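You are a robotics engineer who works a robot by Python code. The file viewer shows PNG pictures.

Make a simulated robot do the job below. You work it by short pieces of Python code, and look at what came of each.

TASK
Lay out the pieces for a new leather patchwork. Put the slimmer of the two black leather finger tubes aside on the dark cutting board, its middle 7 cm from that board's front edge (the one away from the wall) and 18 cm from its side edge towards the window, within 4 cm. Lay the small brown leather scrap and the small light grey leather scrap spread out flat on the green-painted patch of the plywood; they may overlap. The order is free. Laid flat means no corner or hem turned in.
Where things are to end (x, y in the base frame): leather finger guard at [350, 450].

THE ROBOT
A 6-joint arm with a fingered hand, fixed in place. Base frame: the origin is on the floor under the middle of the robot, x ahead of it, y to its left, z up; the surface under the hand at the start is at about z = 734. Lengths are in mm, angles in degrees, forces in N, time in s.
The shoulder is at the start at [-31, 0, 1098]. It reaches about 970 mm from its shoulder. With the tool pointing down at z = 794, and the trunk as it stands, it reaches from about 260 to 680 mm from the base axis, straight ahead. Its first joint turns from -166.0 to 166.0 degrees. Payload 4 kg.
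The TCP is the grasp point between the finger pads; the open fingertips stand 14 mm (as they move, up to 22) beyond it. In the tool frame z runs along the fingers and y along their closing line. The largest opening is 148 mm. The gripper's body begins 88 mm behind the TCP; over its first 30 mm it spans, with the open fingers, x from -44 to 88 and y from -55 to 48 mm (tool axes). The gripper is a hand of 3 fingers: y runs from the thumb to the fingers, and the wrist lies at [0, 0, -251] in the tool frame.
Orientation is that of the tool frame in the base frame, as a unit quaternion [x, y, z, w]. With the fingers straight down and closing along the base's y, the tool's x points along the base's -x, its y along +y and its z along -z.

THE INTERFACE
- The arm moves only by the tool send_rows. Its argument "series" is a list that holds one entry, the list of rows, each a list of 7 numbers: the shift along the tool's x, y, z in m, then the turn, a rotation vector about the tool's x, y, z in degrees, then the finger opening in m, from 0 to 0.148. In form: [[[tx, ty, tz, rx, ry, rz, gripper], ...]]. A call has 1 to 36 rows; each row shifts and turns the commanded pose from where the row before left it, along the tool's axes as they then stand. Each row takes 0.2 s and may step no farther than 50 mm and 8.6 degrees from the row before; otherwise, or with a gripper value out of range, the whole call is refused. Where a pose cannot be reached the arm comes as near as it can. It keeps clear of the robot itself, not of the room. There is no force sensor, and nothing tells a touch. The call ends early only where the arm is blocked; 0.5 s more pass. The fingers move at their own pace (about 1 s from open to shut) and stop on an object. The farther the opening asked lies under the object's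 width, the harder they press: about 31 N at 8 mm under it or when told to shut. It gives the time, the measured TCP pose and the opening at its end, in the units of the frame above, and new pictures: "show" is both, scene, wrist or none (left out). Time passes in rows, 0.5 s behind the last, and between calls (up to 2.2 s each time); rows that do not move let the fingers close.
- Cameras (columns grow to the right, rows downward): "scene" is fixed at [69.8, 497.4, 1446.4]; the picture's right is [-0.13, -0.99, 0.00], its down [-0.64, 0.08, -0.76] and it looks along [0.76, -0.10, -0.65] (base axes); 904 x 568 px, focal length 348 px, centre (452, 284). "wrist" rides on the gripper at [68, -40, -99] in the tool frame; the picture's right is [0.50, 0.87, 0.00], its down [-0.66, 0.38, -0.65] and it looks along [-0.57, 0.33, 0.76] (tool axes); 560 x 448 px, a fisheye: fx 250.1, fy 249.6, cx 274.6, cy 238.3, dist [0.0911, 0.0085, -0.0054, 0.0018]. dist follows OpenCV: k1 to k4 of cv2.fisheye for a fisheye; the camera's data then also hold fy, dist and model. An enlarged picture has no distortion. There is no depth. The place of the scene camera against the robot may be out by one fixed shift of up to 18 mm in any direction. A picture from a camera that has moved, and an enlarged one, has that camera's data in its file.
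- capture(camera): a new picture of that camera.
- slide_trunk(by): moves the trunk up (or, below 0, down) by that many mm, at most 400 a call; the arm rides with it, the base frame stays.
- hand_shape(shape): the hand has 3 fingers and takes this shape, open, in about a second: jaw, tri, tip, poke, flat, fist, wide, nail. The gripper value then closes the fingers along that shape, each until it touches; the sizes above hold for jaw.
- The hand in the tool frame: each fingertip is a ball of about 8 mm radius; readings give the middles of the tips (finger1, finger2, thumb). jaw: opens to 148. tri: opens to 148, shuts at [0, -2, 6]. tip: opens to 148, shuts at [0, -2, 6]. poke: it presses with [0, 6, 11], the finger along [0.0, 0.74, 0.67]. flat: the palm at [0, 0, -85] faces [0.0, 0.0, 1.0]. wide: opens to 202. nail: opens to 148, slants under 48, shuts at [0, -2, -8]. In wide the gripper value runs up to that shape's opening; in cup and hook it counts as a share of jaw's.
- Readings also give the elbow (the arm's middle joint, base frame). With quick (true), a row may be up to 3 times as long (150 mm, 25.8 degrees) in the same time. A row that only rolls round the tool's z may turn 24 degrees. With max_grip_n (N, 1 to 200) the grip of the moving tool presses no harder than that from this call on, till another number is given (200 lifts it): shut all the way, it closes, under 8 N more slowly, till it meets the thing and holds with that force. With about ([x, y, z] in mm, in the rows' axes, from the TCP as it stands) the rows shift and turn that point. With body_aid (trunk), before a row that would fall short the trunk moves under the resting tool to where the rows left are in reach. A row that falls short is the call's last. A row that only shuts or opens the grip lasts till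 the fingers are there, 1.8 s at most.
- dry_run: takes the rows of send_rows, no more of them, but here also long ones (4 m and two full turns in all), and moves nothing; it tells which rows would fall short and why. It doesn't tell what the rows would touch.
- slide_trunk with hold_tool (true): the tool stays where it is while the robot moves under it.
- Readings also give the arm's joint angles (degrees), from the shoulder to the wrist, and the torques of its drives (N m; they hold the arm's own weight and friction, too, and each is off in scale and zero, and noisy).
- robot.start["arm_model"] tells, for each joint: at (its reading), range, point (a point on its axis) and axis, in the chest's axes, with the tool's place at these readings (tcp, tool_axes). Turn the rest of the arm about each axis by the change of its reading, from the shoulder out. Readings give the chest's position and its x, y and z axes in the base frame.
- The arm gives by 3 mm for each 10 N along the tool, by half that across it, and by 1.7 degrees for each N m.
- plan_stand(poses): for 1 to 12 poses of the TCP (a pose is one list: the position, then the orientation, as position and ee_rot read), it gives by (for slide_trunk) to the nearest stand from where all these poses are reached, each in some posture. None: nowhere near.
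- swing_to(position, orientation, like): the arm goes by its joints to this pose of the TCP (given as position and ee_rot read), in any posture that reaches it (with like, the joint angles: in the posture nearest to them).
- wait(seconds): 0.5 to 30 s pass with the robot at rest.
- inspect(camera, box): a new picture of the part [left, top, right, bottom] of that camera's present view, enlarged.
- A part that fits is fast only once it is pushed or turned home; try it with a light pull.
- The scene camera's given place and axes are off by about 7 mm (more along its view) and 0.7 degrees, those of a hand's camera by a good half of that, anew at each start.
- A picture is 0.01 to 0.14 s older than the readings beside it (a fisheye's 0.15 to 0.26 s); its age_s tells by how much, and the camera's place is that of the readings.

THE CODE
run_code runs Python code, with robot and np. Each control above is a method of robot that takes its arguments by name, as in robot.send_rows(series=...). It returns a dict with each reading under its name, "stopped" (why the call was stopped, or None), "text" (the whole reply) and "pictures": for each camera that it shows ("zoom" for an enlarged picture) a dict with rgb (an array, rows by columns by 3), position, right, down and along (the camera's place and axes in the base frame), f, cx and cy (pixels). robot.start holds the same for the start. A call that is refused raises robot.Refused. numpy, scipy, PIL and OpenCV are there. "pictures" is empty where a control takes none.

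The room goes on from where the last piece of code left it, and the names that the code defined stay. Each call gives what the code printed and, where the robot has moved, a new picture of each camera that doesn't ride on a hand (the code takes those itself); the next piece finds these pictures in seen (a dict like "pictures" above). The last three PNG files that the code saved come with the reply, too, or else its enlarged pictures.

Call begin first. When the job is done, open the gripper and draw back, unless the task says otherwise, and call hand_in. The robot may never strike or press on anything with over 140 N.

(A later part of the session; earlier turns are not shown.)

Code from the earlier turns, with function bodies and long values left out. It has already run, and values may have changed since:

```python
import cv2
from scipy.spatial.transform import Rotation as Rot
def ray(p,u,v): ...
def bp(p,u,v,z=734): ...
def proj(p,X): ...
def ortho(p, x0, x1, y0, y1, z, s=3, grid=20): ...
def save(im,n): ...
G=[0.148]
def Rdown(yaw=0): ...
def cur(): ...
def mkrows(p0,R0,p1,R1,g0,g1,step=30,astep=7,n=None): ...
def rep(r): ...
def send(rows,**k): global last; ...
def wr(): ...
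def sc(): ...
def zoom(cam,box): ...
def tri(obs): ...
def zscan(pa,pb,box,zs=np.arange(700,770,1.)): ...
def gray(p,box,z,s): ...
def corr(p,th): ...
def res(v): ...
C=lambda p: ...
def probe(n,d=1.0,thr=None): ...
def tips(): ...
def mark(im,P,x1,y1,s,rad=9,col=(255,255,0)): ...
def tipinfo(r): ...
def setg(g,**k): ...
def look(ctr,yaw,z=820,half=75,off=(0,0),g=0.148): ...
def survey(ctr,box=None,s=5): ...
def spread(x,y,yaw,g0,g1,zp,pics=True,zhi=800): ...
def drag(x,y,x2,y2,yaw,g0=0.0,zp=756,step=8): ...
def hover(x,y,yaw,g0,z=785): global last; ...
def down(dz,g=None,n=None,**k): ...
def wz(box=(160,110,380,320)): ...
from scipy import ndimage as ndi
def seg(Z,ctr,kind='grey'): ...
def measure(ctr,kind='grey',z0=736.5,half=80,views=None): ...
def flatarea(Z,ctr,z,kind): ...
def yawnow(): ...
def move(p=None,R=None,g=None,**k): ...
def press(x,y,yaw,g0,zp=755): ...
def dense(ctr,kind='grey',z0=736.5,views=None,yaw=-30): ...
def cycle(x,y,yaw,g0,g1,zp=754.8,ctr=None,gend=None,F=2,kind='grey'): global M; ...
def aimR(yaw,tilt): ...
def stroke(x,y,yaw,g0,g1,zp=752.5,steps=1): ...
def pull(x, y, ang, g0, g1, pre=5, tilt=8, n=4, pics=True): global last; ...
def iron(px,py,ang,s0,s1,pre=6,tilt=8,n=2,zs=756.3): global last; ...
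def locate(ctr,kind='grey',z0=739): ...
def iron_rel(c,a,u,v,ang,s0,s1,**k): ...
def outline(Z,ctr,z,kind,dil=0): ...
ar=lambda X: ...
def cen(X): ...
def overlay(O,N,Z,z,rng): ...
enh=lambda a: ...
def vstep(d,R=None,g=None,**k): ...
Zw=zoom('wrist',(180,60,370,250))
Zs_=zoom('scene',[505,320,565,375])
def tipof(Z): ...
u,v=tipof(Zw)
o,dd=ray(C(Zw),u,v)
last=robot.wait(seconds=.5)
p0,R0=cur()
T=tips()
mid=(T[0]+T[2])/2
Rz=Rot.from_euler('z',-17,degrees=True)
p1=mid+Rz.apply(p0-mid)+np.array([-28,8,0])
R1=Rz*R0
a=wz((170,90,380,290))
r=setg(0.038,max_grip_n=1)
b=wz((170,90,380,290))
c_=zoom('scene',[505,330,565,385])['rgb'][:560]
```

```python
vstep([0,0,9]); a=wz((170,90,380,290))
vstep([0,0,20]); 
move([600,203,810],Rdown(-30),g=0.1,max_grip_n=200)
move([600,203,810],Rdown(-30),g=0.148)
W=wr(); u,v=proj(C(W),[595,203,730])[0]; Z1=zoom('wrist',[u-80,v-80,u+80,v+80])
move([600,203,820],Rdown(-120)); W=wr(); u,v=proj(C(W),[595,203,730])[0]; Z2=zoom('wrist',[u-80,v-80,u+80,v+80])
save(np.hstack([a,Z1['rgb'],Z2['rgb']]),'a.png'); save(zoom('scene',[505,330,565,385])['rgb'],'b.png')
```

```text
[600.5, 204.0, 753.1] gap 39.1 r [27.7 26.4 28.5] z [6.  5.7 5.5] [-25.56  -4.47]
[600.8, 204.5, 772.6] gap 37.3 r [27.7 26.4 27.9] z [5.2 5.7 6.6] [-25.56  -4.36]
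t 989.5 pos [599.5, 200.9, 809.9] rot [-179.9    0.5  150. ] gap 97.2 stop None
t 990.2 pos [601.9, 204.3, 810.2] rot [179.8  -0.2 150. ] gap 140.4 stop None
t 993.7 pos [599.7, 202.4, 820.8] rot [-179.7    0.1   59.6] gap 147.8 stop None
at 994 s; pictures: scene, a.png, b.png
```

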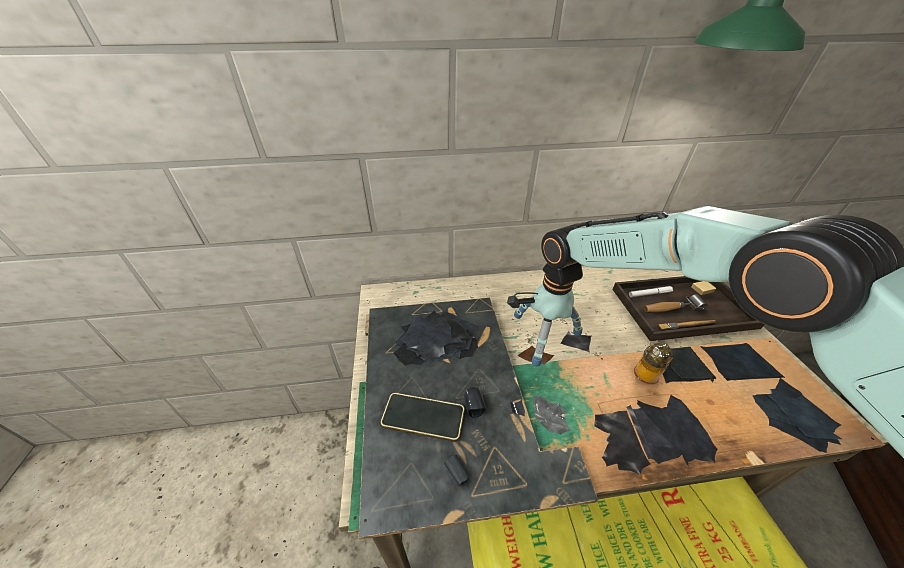

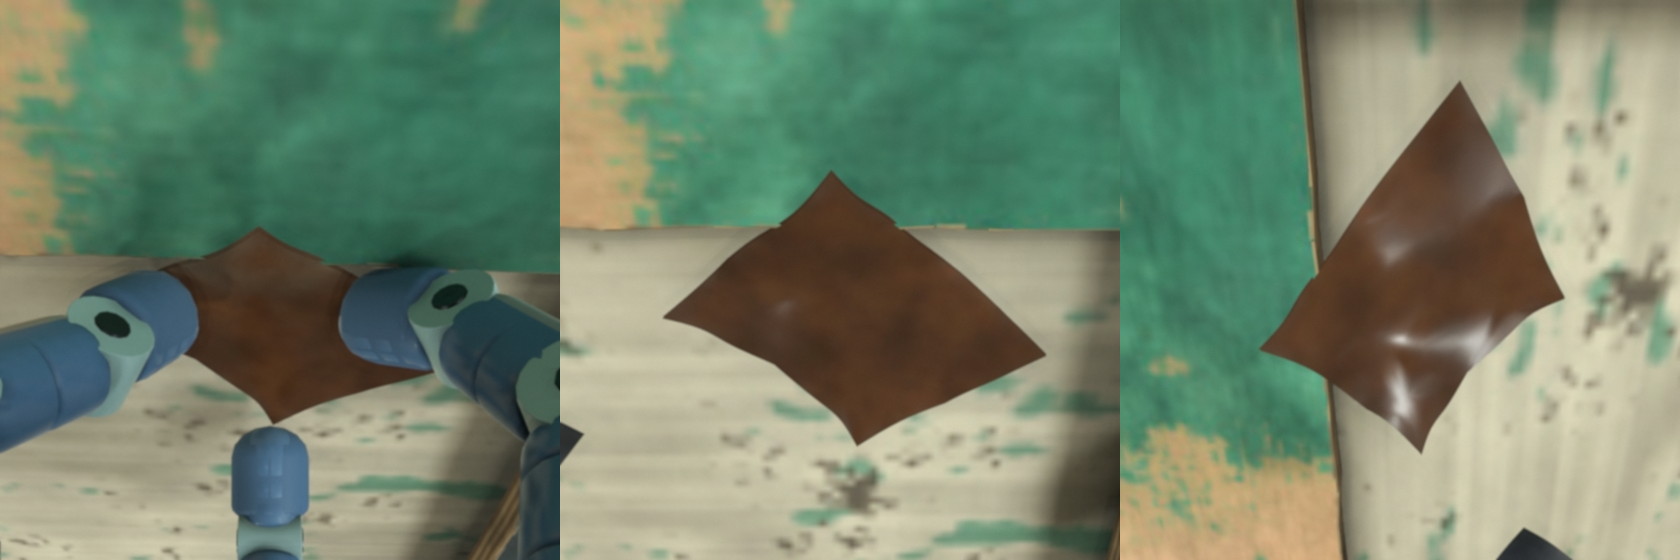

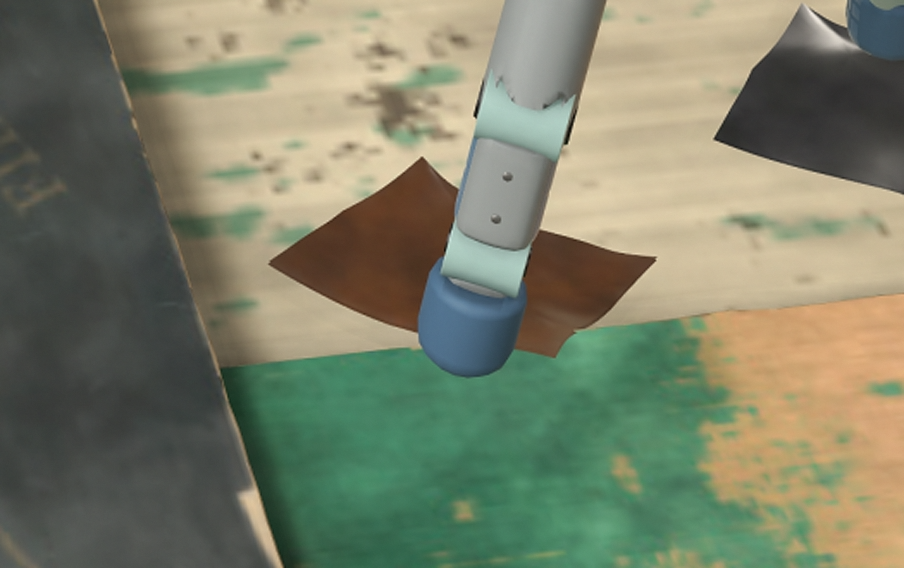

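```python
print('P1',tri([(C(Z1),271,172),(C(Z2),140,349)]),'P2',tri([(C(Z1),486,355),(C(Z2),340,82)]),'P3',tri([(C(Z1),298,444),(C(Z2),443,298)]),'P4',tri([(C(Z1),104,317),(C(Z2),301,452)]))
P1=tri([(C(Z1),271,172),(C(Z2),140,349)])[0]
x,y=567.5,P1[1]+1
hover(x,y,-90,0.0,z=785)
move([x,y,768],Rdown(-90),step=5,max_grip_n=1); a=wz((170,110,380,310))
move([x,y,761],Rdown(-90),step=3); down(last['position'][2]-755.5); print(tips())
b=wz((170,110,380,310)); save(np.hstack([a,b]),'a.png'); save(zoom('scene',[505,330,565,385])['rgb'],'b.png')
```

```text
P1 (array([559.99, 200.41, 745.18]), [0.4, 0.4]) P2 (array([607.66, 253.79, 729.03]), [0.5, 0.5]) P3 (array([635.64, 205.75, 727.11]), [0.7, 0.7]) P4 (array([599.18, 157.23, 724.54]), [0.5, 0.5])
t 1001.5 pos [566.1, 203.2, 768.3] rot [-179.7    0.2   89.8] gap 0.1 stop None
t 1003.3 pos [567.7, 199.8, 760.8] rot [-179.8    0.2   89.8] gap 0.1 stop None
[566.9, 199.9, 757.6] gap 0.1 r [7.6 7.5 7.6] z [6.9 8.4 6.8] [-22.49  -3.53]
[[571.   206.27 750.67]
 [571.56 193.96 749.2 ]
 [559.28 199.4  750.82]]
at 1005 s; pictures: scene, a.png, b.png
```

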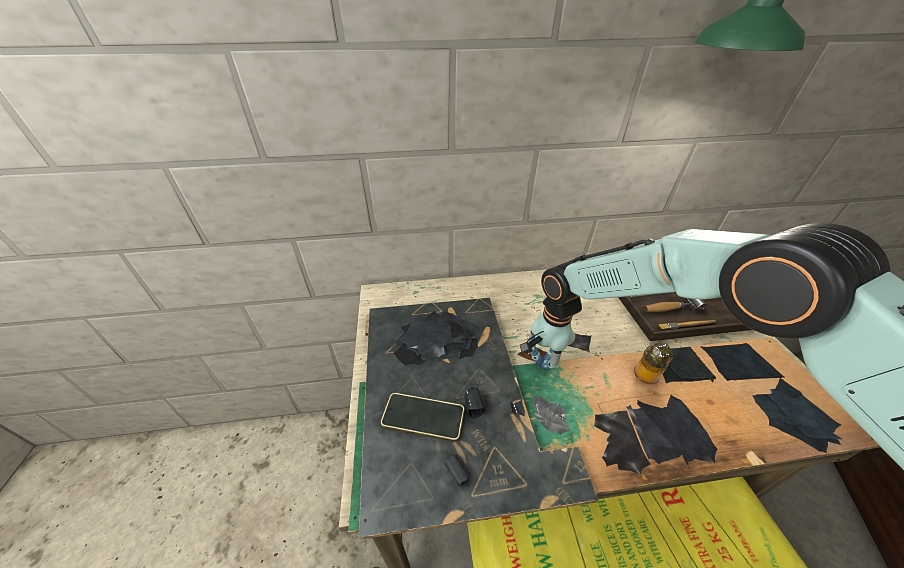

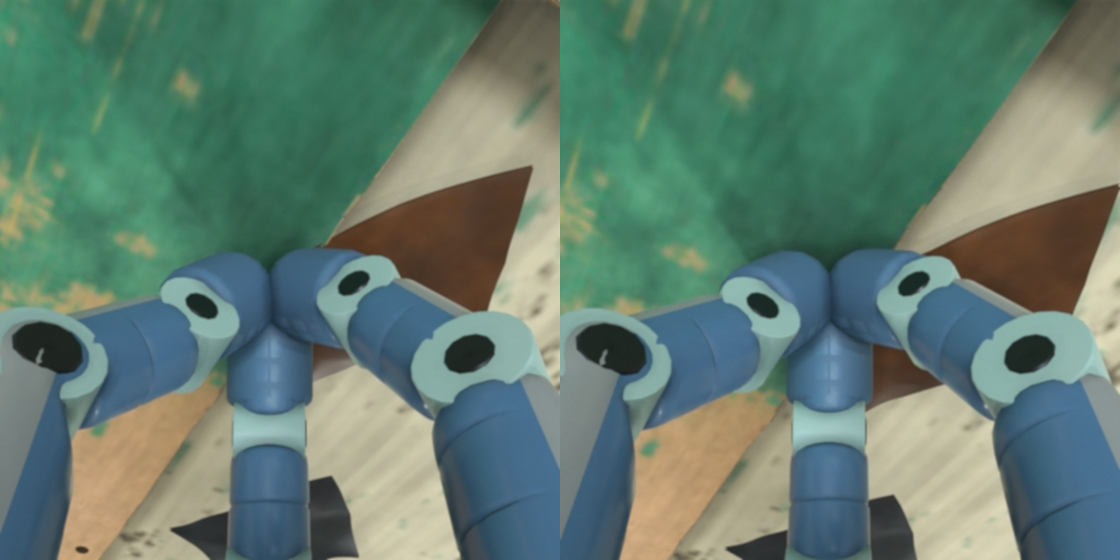

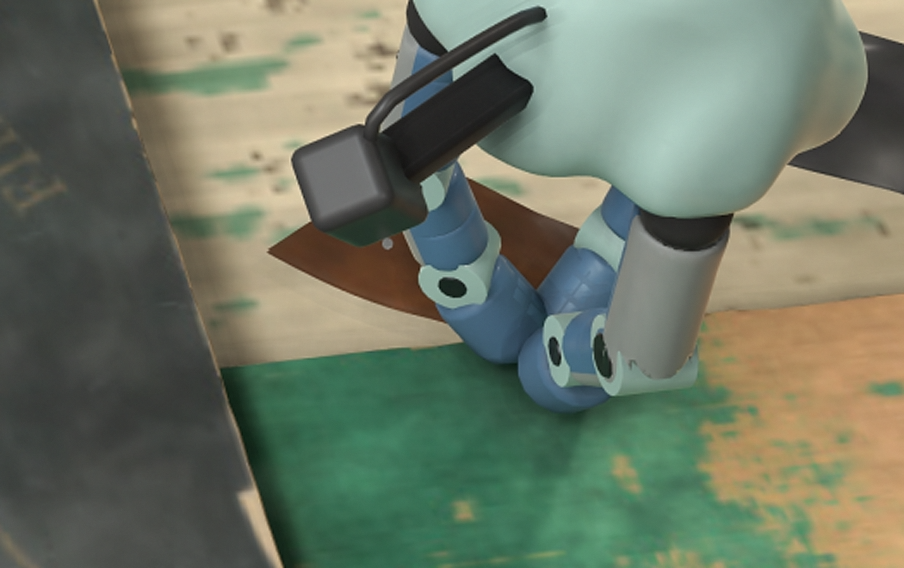

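```python
down(1)
vstep([-24,6,0]); a=wz((170,110,400,330)); b=zoom('scene',[505,335,570,395])['rgb'][:560]
save(np.hstack([a,b]),'a.png')
```

```text
[567.1, 199.6, 757.3] gap 0.1 r [7.6 6.9 7.3] z [6.9 6.8 7.5] [-21.55  -3.29]
[544.8, 207.2, 756.6] gap 0.1 r [7.3 7.3 7.3] z [7.6 8.8 7.5] [-20.56  -0.95]
at 1011 s; pictures: scene, a.png
```

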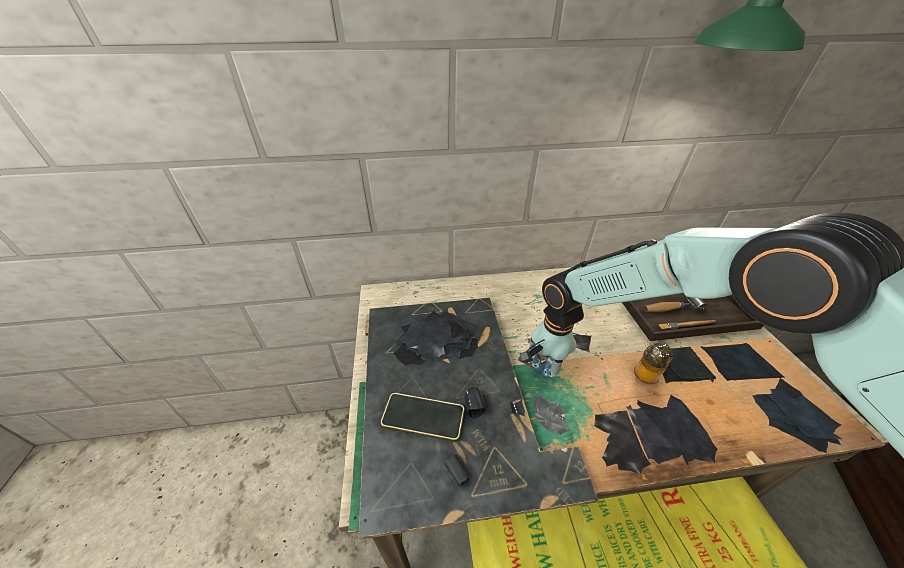

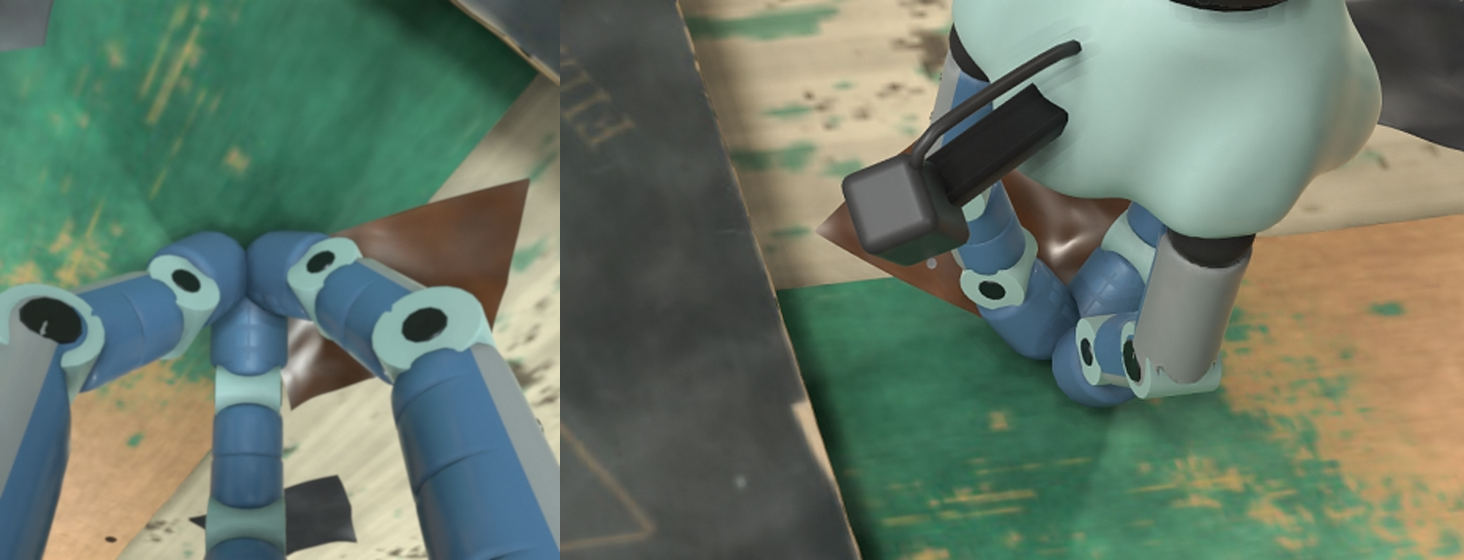

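```python
vstep([-33,2,0])
down(-12,n=4); down(-30,n=2)
cb,ab=locate([540,212],kind='brown',z0=737.5)
Mb=measure(cb,kind='brown',half=88)
```

```text
[512.9, 209.5, 756.4] gap 0.1 r [7.3 7.1 7.3] z [7.6 7.5 7.5] [-20.42  -0.79]
[512.6, 208.7, 767.0] gap 0.1 r [7.3 7.1 7.3] z [7.6 7.2 7.5] [-24.34  -3.69]
[511.0, 210.5, 796.7] gap 0.1 r [7.2 7.3 7.3] z [6.5 7.6 7.5] [-23.74  -4.43]
loc [549.54 216.88] axis 66 area 3322
area 3335 hmax 13.5 hmean 4.8 centre [543.93 214.18] x 507.0 584.0 y 170.0 262.0
at 1034 s; pictures: scene, c.png, a.png
```

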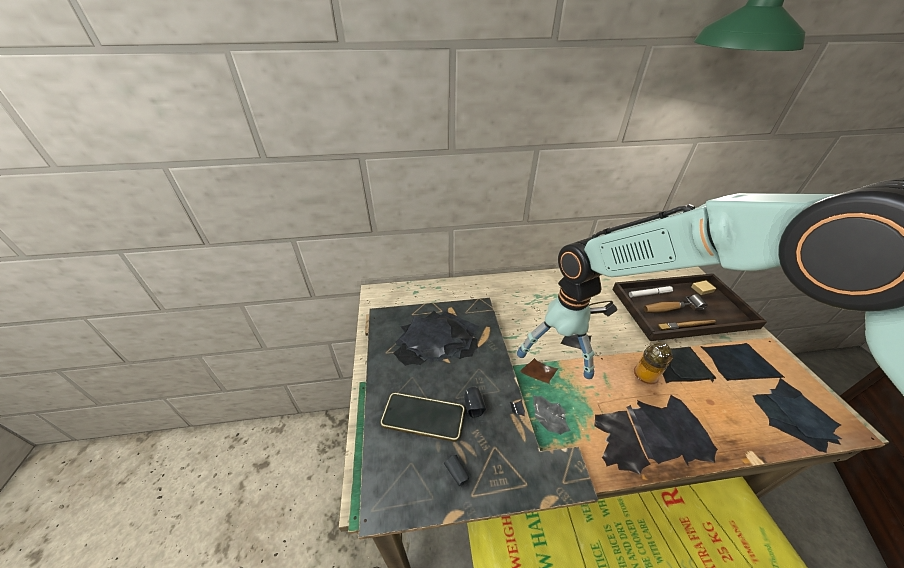

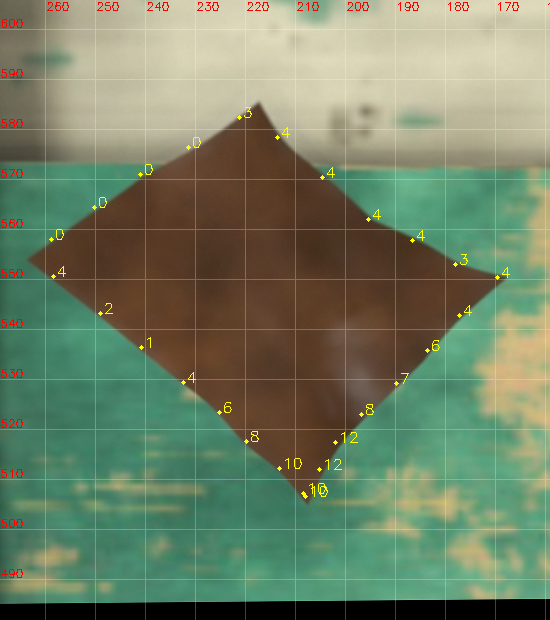

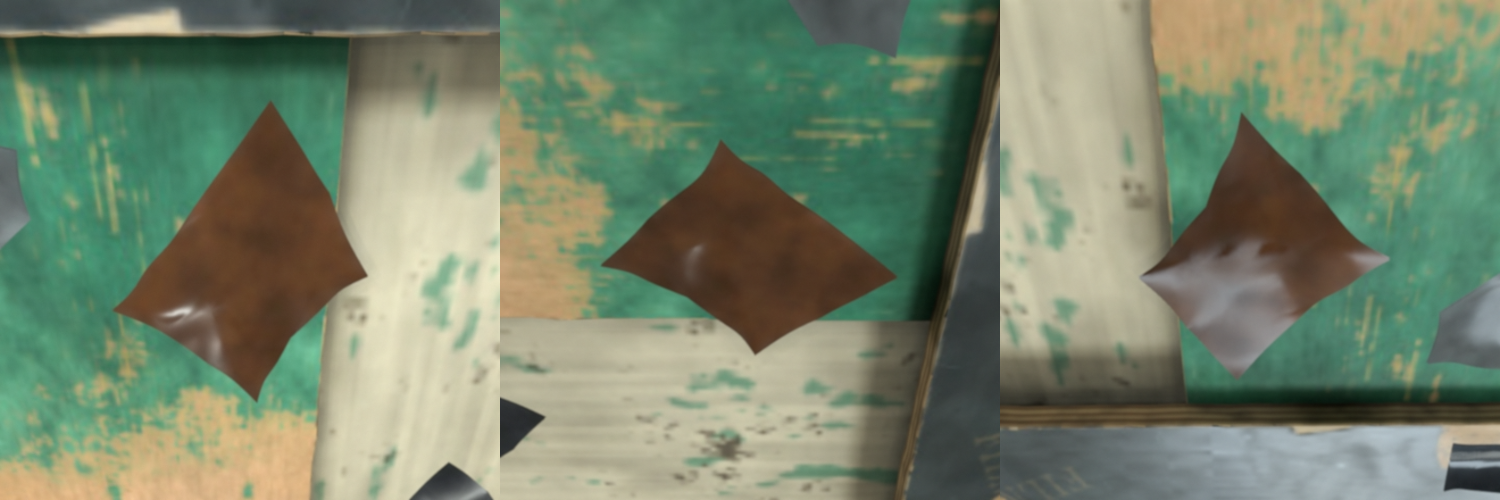

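```python
def slide_turn(x,y,x2,y2,yaw,dyaw,g0=0.016,zp=755):
    press(x,y,yaw,g0,zp)
    p0,R0=cur(); p1=p0+np.array([x2-x,y2-y,0]); R1=Rot.from_euler('z',dyaw,degrees=True)*R0
    n=int(max(3,np.ceil(max(abs(dyaw)/4,np.hypot(x2-x,y2-y)/5))))
    r=send(mkrows(p0,R0,p1,R1,g0,g0,n=n)); rep(r)
    down(-12,n=4); down(-30,n=2)
slide_turn(547,215,533,225,-70,37)
cb,ab=locate([535,225],kind='brown',z0=737.5)
Mb=measure(cb,kind='brown',half=88)
```

```text
[546.5, 216.5, 755.0] gap 16.5 r [16. 15. 16.] z [5.8 5.9 6.1] [-23.72  -3.81]
t 1044.2 pos [533.0, 225.1, 755.6] rot [-179.9   -0.1  147.1] gap 16.4 stop None
[533.2, 223.7, 766.8] gap 15.4 r [16.  16.3 16. ] z [5.8 5.8 6.1] [-24.48  -3.87]
[533.6, 224.8, 796.8] gap 15.4 r [16.  16.3 16. ] z [5.8 5.8 6.1] [-24.03  -4.86]
loc [534.22 227.4 ] axis -79 area 3376
area 3347 hmax 13.0 hmean 2.7 centre [531.71 226.18] x 505.0 564.0 y 190.0 269.0
at 1059 s; pictures: scene, c.png, a.png
```

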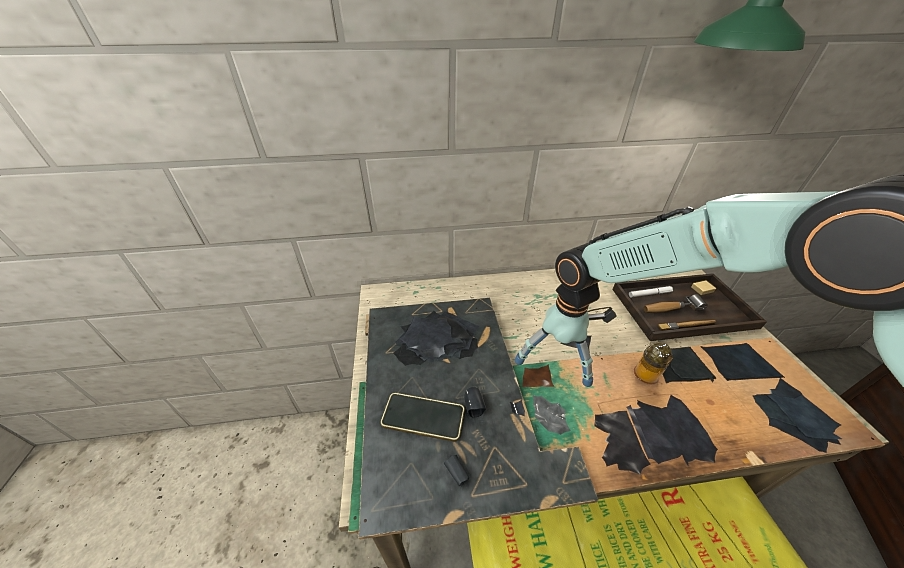

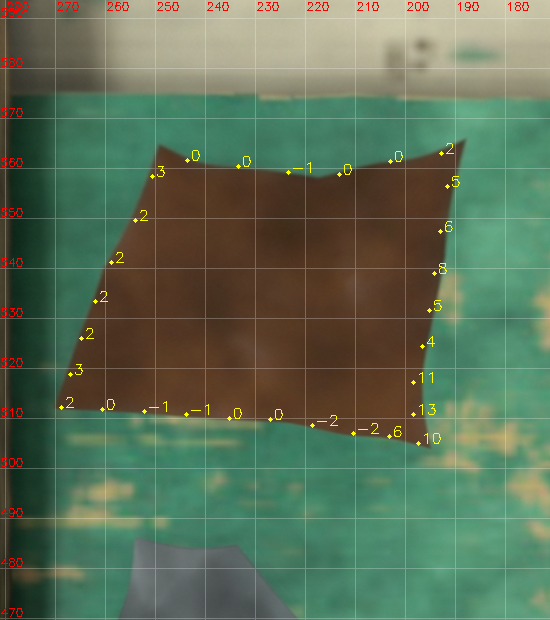

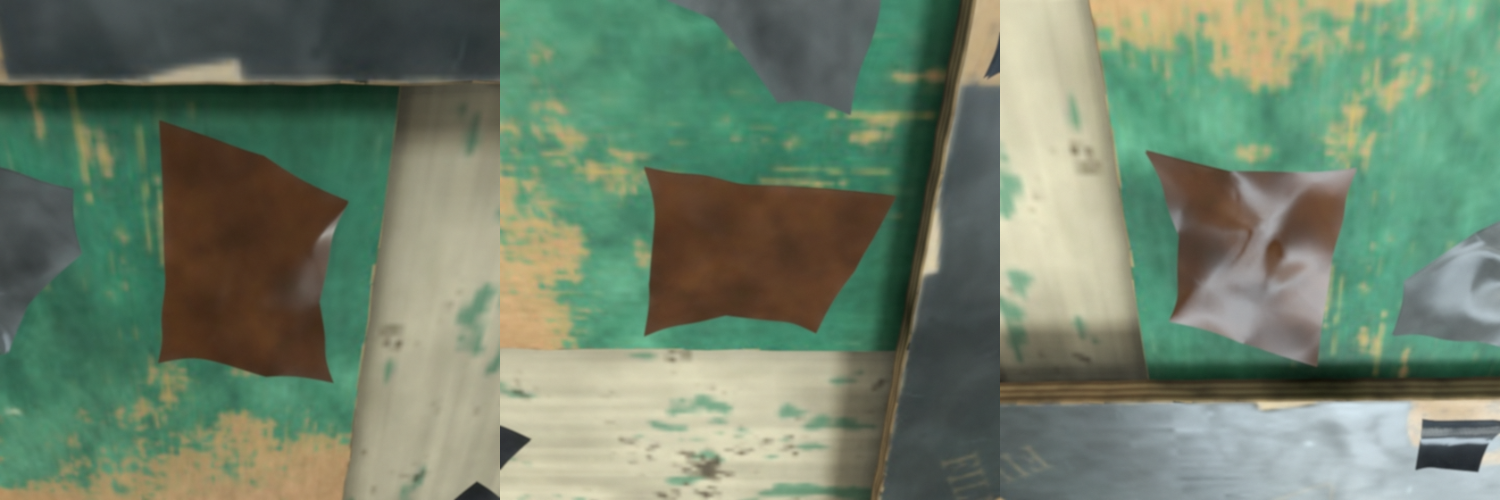

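```python
ims=[iron(512,202,42,22,42,pre=5,n=2)]
save(np.hstack(ims),'b.png')
cb,ab=locate([535,225],kind='brown',z0=737.5)
Mb=measure(cb,kind='brown',half=88)
```

```text
[535.8, 207.3, 756.5] gap 33.7 r [21.5 24.5 22.3] z [5.1 6.1 5.2] [-20.37  -2.68]
loc [533.43 226.79] axis -81 area 3348
area 3396 hmax 6.0 hmean 1.5 centre [531.41 225.05] x 503.0 564.0 y 188.0 270.0
at 1087 s; pictures: scene, b.png, c.png, a.png
```

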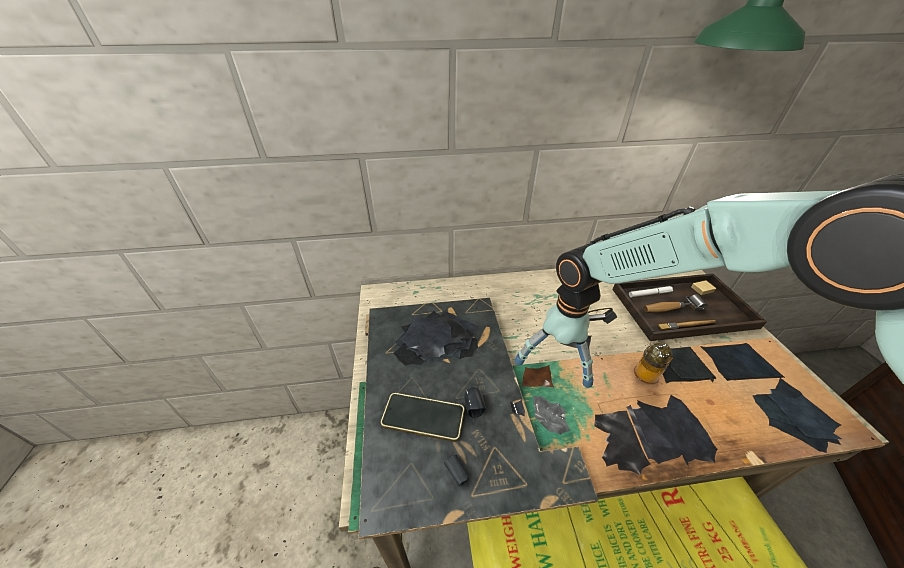

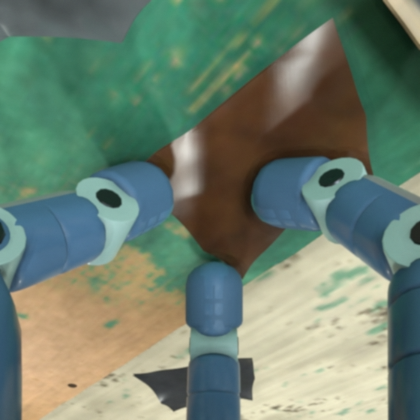

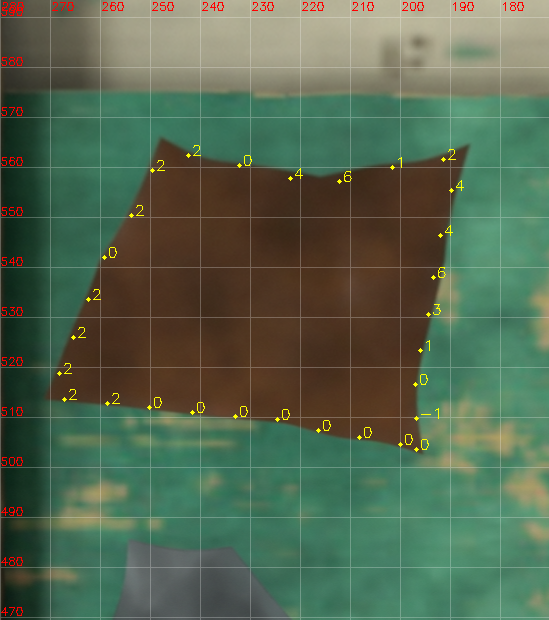

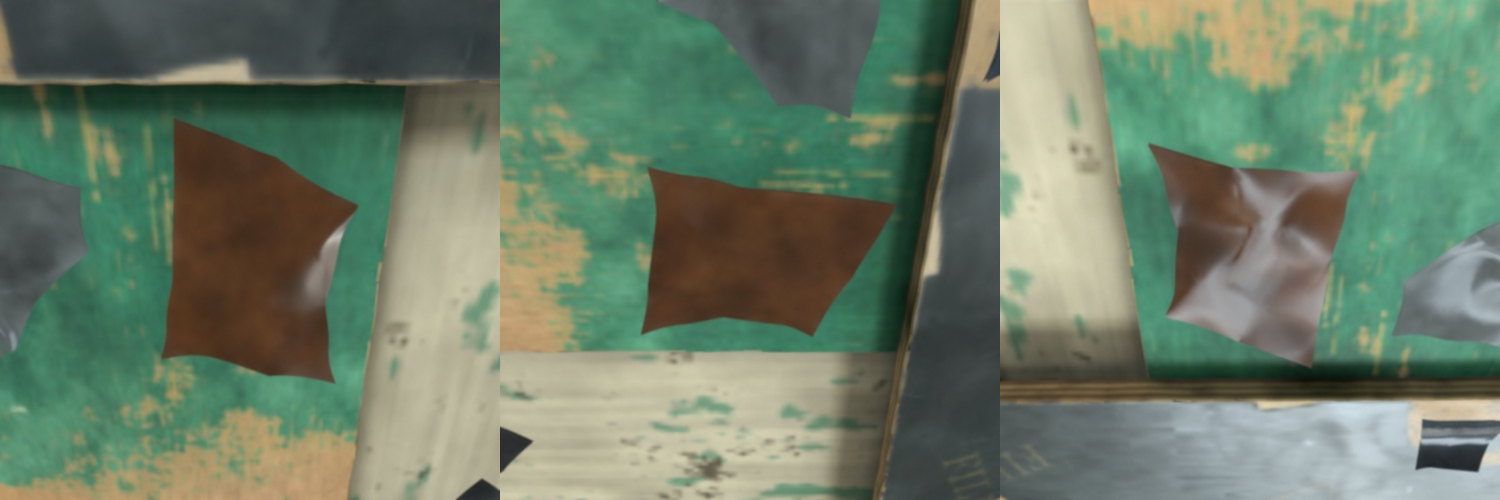

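```python
move([420,170,860],Rdown(60),g=0.148)
Rg=aimR(60,-48)
p0,R0=cur()
rows=mkrows(p0,R0,np.array([420,150,850.]),Rg,.148,.148)
print(robot.dry_run(series=[rows+mkrows(np.array([420,150,850.]),Rg,np.array([420,150,800.]),Rg,.148,.148)])['text'])
```

```text
t 1088.1 pos [418.4, 169.3, 859.3] rot [-179.6   -0.2 -120.4] gap 146.4 stop None
would fall short: row 4, 5, 6, 7, 8, 9 (row 4: joint 6 at its end (1 is at the shoulder); short by 4.0 mm and 7.0 degrees; another posture of the arm reaches the last pose; with body_aid the robot looks for a place from which the rows are in reach)
fingertips at the last pose, as now bent (base frame): [[349.0, 127.0, 766.0], [420.0, 209.0, 857.0], [491.0, 128.0, 765.0]]
at 1088 s; pictures: scene
```

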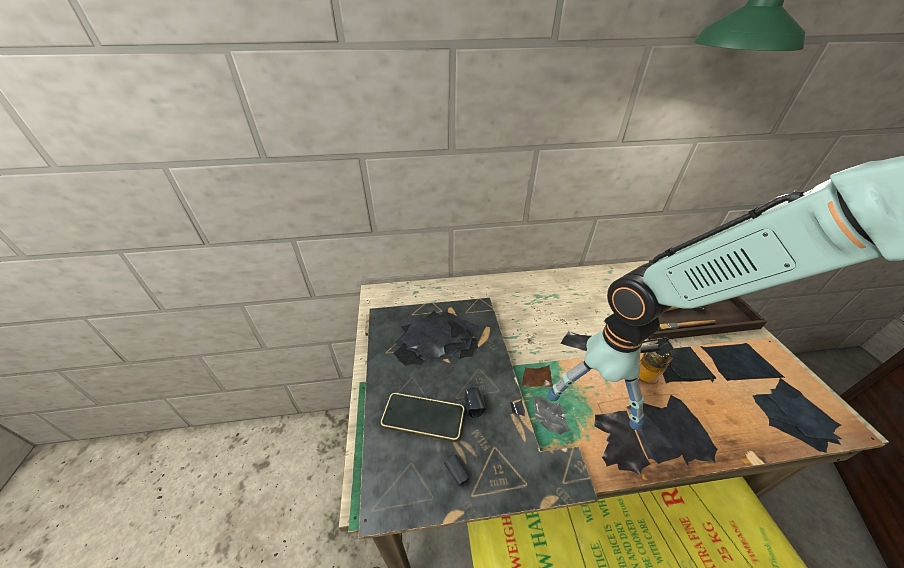

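```python
p0,R0=cur()
for P,yw,tl in [([400,0,850],45,-30),([400,0,850],30,-35),([380,60,850],40,-25),([400,60,850],20,-40)]:
    R=aimR(yw,tl); P=np.array(P,float); Q=P-[0,0,50]
    print(P,yw,tl,robot.dry_run(series=[mkrows(p0,R0,P,R,.148,.148)+mkrows(P,R,Q,R,.148,.148)])['text'],'cam',Q+R.apply([68,-40,-99]))
```

```text
[400.   0. 850.] 45 -30 would fall short: row 4, 5, 6, 7, 8 (row 4: joint 6 at its end (1 is at the shoulder); short by 19.0 mm and 4.0 degrees; another posture of the arm reaches the last pose; with body_aid the robot looks for a place from which the rows are in reach)
fingertips at the last pose, as now bent (base frame): [[324.0, -13.0, 774.0], [420.0, 72.0, 836.0], [461.0, -49.0, 773.0]] cam [ 370.13 -113.97  846.29]
[400.   0. 850.] 30 -35 would fall short: row 4, 5, 6, 7, 8, 9 (row 4: joint 6 at its end (1 is at the shoulder); short by 12.0 mm and 3.0 degrees; another posture of the arm reaches the last pose; with body_aid the robot looks for a place from which the rows are in reach)
fingertips at the last pose, as now bent (base frame): [[324.0, 10.0, 771.0], [436.0, 61.0, 842.0], [448.0, -61.0, 771.0]] cam [ 339.85 -105.46  835.85]
[380.  60. 850.] 40 -25 would fall short: row 4, 5, 6, 7 (row 4: joint 6 at its end (1 is at the shoulder); short by 12.0 mm and 4.0 degrees; another posture of the arm reaches the last pose; with body_aid the robot looks for a place from which the rows are in reach)
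fingertips at the last pose, as now bent (base frame): [[302.0, 52.0, 777.0], [407.0, 132.0, 829.0], [436.0, 4.0, 777.0]] cam [341.84 -46.72 856.39]
[400.  60. 850.] 20 -40 would fall short: row 4, 5, 6, 7, 8, 9, 10 (row 4: joint 6 at its end (1 is at the shoulder); short by 3.0 mm and 2.0 degrees; another posture of the arm reaches the last pose; with body_aid the robot looks for a place from which the rows are in reach)
fingertips at the last pose, as now bent (base frame): [[329.0, 85.0, 769.0], [444.0, 111.0, 848.0], [438.0, -6.0, 768.0]] cam [320.74 -35.45 825.13]
at 1088 s; pictures: scene
```

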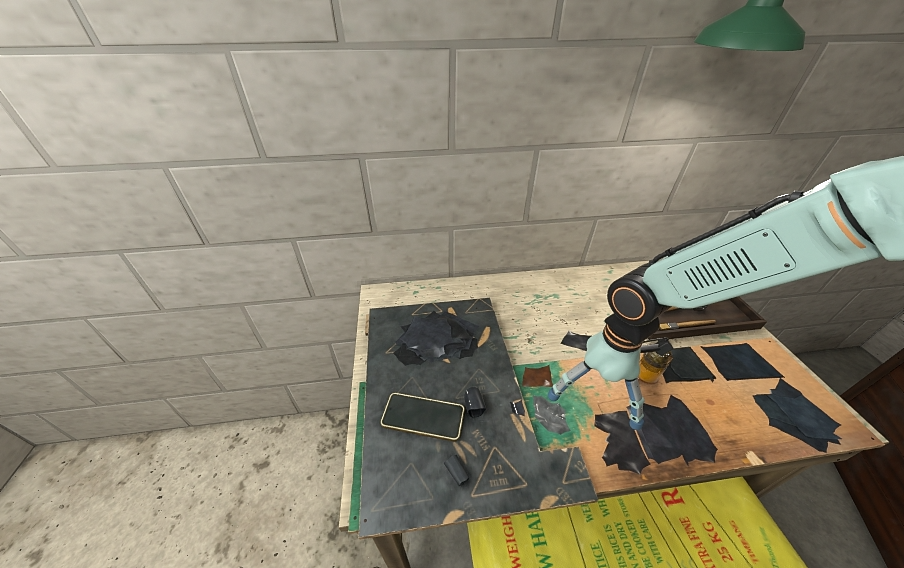

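```python
move([380,60,860],Rdown(10))
p0,R0=cur(); ok=None
for tl in (-35,-25,-15,0):
    R=aimR(10,tl); P=np.array([350,60,840.]); Q=P-[0,0,42]
    rows=mkrows(p0,R0,P,R,.148,.148)+mkrows(P,R,Q,R,.148,.148,step=15)
    t_=robot.dry_run(series=[rows])['text']; print(tl,t_)
    if 'would fall short' not in t_ or 'none' in t_.split('\n')[0].lower(): ok=rows; break
r=send(ok); rep(r)
W=wr(); u,v=proj(C(W),[440,230,740])[0]; print(u,v,W['position'])
Zl=zoom('wrist',[u-48,v-36,u+48,v+36]); u,v=proj(C(W),[533,227,738])[0]; Zl2=zoom('wrist',[u-48,v-36,u+48,v+36])
save(np.hstack([Zl['rgb'],Zl2['rgb']]),'a.png'); save(W['rgb'],'b.png')
```

```text
t 1090.1 pos [379.8, 59.2, 859.4] rot [ 179.2   -0.2 -169.9] gap 146.4 stop None
-35 would fall short: row 3, 4, 5, 6, 7, 8 (row 3: joint 6 at its end (1 is at the shoulder); short by 5.0 mm and 4.0 degrees; another posture of the arm reaches the last pose; with body_aid the robot looks for a place from which the rows are in reach)
fingertips at the last pose, as now bent (base frame): [[283.0, 95.0, 769.0], [405.0, 106.0, 840.0], [374.0, -14.0, 770.0]]
-25 would fall short: row 3, 4, 5, 6, 7 (row 3: joint 6 at its end (1 is at the shoulder); short by 4.0 mm and 2.0 degrees; another posture of the arm reaches the last pose; with body_aid the robot looks for a place from which the rows are in reach)
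fingertips at the last pose, as now bent (base frame): [[279.0, 92.0, 775.0], [410.0, 110.0, 827.0], [371.0, -17.0, 776.0]]
-15 would fall short: row 4, 5, 6 (row 4: joint 6 at its end (1 is at the shoulder); short by 9.0 mm and 1.0 degrees; another posture of the arm reaches the last pose; with body_aid the robot looks for a place from which the rows are in reach)
fingertips at the last pose, as now bent (base frame): [[277.0, 90.0, 781.0], [413.0, 112.0, 814.0], [368.0, -19.0, 783.0]]
0 every row is in reach
fingertips at the last pose, as now bent (base frame): [[274.0, 88.0, 792.0], [414.0, 113.0, 792.0], [366.0, -21.0, 793.0]]
t 1091.6 pos [351.8, 61.0, 798.3] rot [-179.5   -0.  -169.9] gap 146.4 stop None
332.04868391817365 317.02092964229325 [288.8  10.5 897.7]
at 1092 s; pictures: scene, a.png, b.png
```

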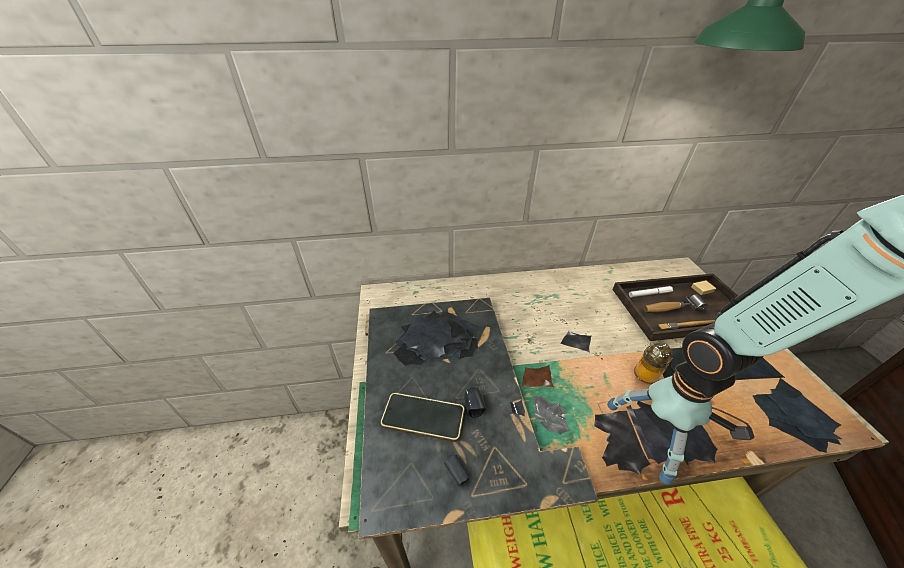

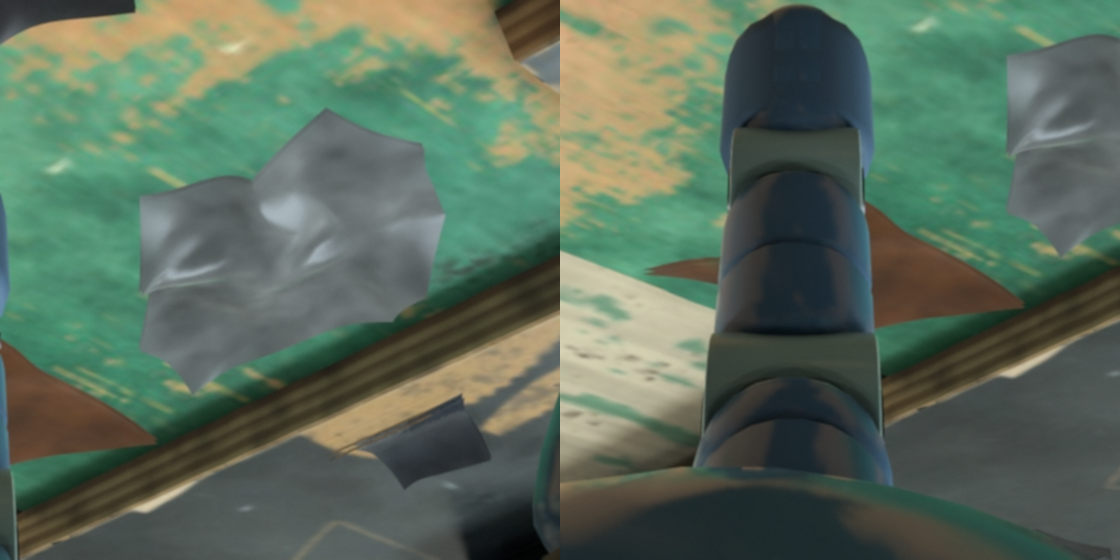

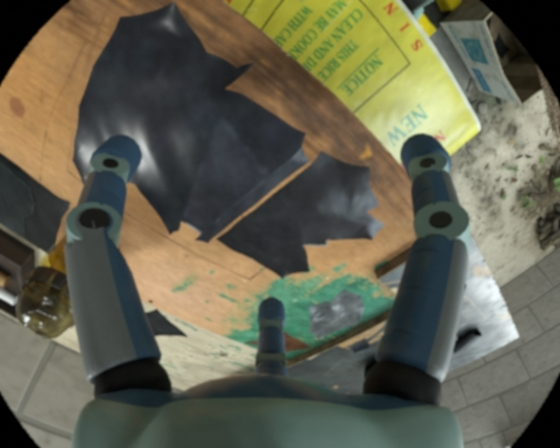

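```python
def flex(px,py,ang,s0,ds,over=6,pre=2.5,tilt=8,zs=756.3):
    global last
    yaw=ang-120; R=aimR(yaw,-tilt); r0=s0/1.732; g0=(r0-8)/500; g1=((s0-ds)/1.732-8)/500; g2=((s0+over)/1.732-8)/500
    t=np.array([px,py])-R.apply([0.433*r0,-0.25*r0,10])[:2]
    hover(t[0],t[1],yaw,g0,z=790)
    move([*t,772],R,step=8,quiet=True,max_grip_n=1); move([*t,764],R,step=4,quiet=True)
    zc=zs+0.5*r0*np.sin(np.radians(tilt)); dz=last['position'][2]-(zc-pre); dv=R.inv().apply([0,0,-dz/4000])
    send([[*dv,0,0,0,g0]]*4)
    r=setg(g1,max_grip_n=2.5); robot.wait(seconds=.5); a=wz(); print(round(r0,1),tipinfo(robot.wait(seconds=.5)))
    dv=R.inv().apply([0,0,-0.002]); send([[*dv,0,0,0,g1]])
    r=setg(g2,max_grip_n=1); b=wz()
    dv=R.inv().apply([0,0,0.004]); send([[*dv,0,0,0,g2]]*4+[[*(dv*3),0,0,0,g2]]*2)
    move([*last['position'][:2],805],Rdown(yaw),quiet=True)
    return [cv2.resize(i,(420,420)) for i in (a,b)]
def rel(c,a,u,v):
    ca,sa=np.cos(np.radians(a)),np.sin(np.radians(a)); return c[0]+u*ca-v*sa,c[1]+u*sa+v*ca
move([380,100,840],Rdown(-10),quiet=True)
c,a=locate([437,230])
ims=flex(*rel(c,a,0,-14),a,44,11)
c,a=locate(c)
save(np.hstack(ims),'b.png')
M=measure(c,half=88)
```

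```text
loc [438.07 230.63] axis 23 area 4247
25.4 gap 24.0 r [18.1 18.5 19.2] z [5.4 3.8 5.5]
loc [438.08 231.71] axis 21 area 4179
area 4088 hmax 13.0 hmean 3.5 centre [436.17 230.88] x 396.0 487.0 y 196.0 266.0
at 1124 s; pictures: scene, b.png, c.png, a.png
```

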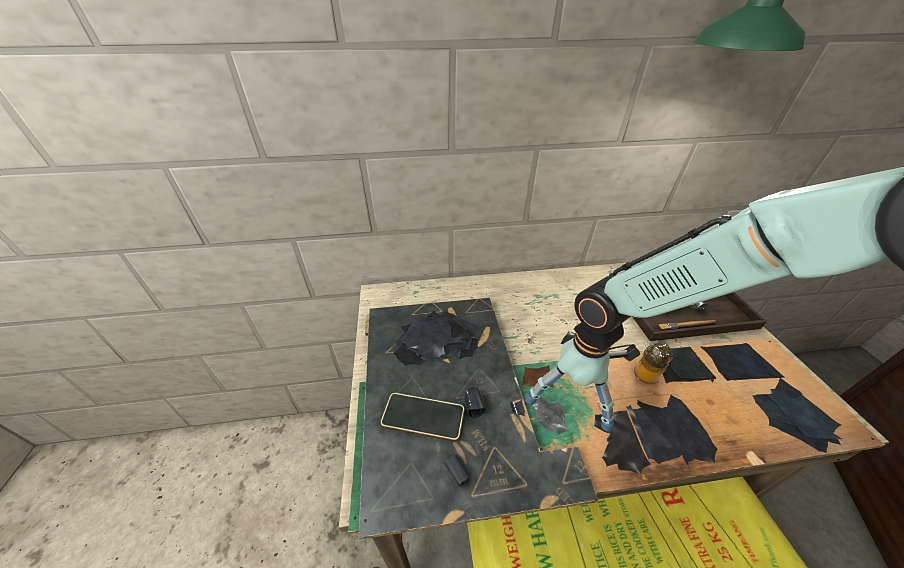

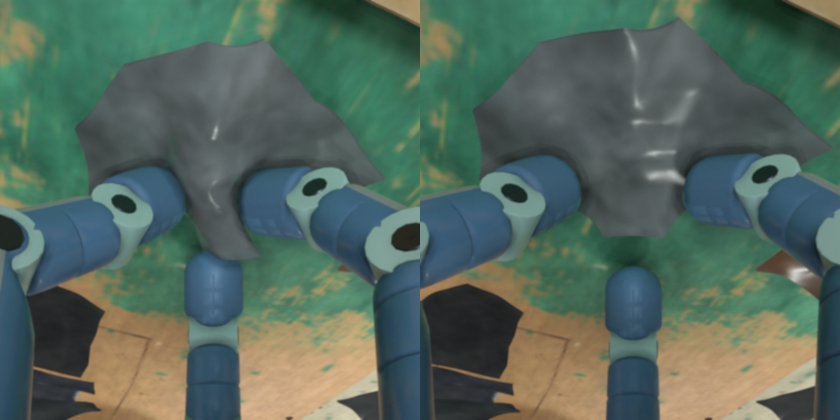

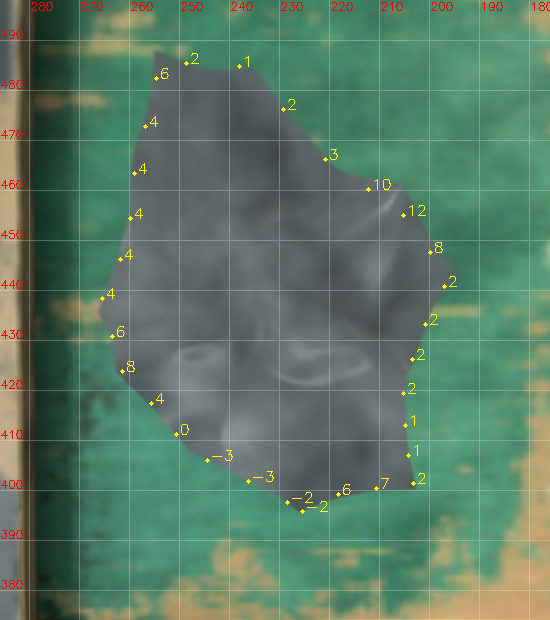

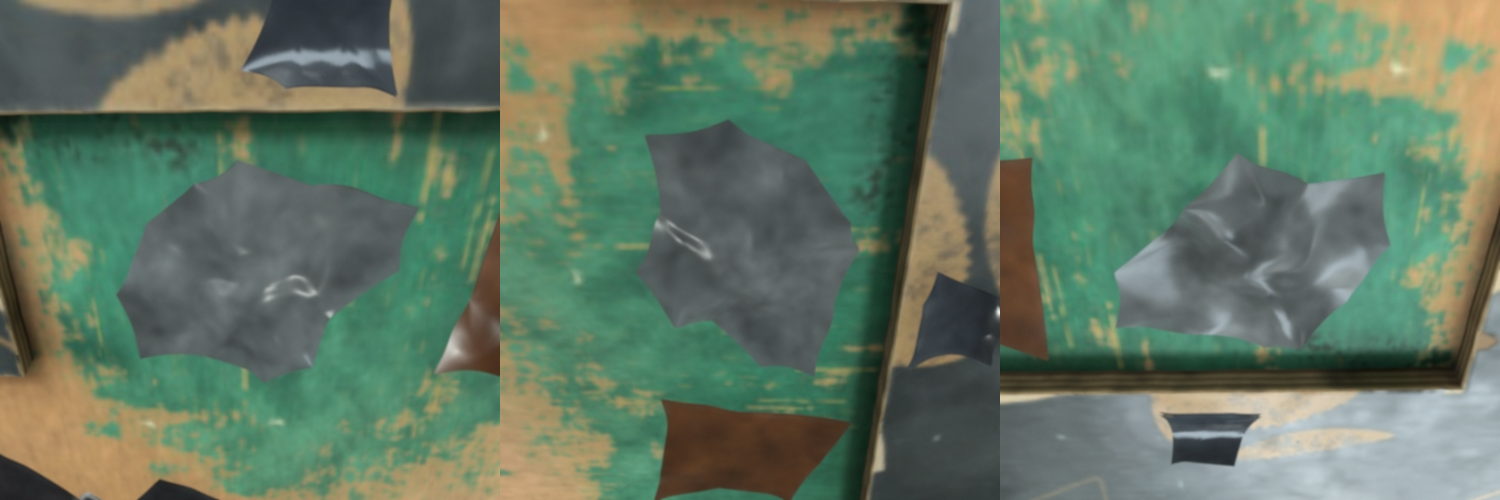

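```python
_wz=wz; HOLD=[0]
def wz(box=(160,110,380,320)):
    if HOLD[0]: robot.wait(seconds=HOLD[0])
    return _wz(box)
HOLD[0]=6
ims=[iron_rel(c,a,-30,-10,2,22,58,pre=11,n=3)]
HOLD[0]=0
c,a=locate([c[0]+8,c[1]])
save(np.hstack(ims),'b.png')
M=measure(c,half=88)
```

```text
[444.6, 211.5, 756.2] gap 51.5 r [31.9 33.  32.1] z [4.  6.1 5. ] [-10.86   0.76]
loc [483.1 297.3] axis 27 area 14703
area 14446 hmax 29.5 hmean 11.7 centre [469.29 304.56] x 417.0 558.0 y 217.0 390.0
at 1161 s; pictures: scene, b.png, c.png, a.png
```

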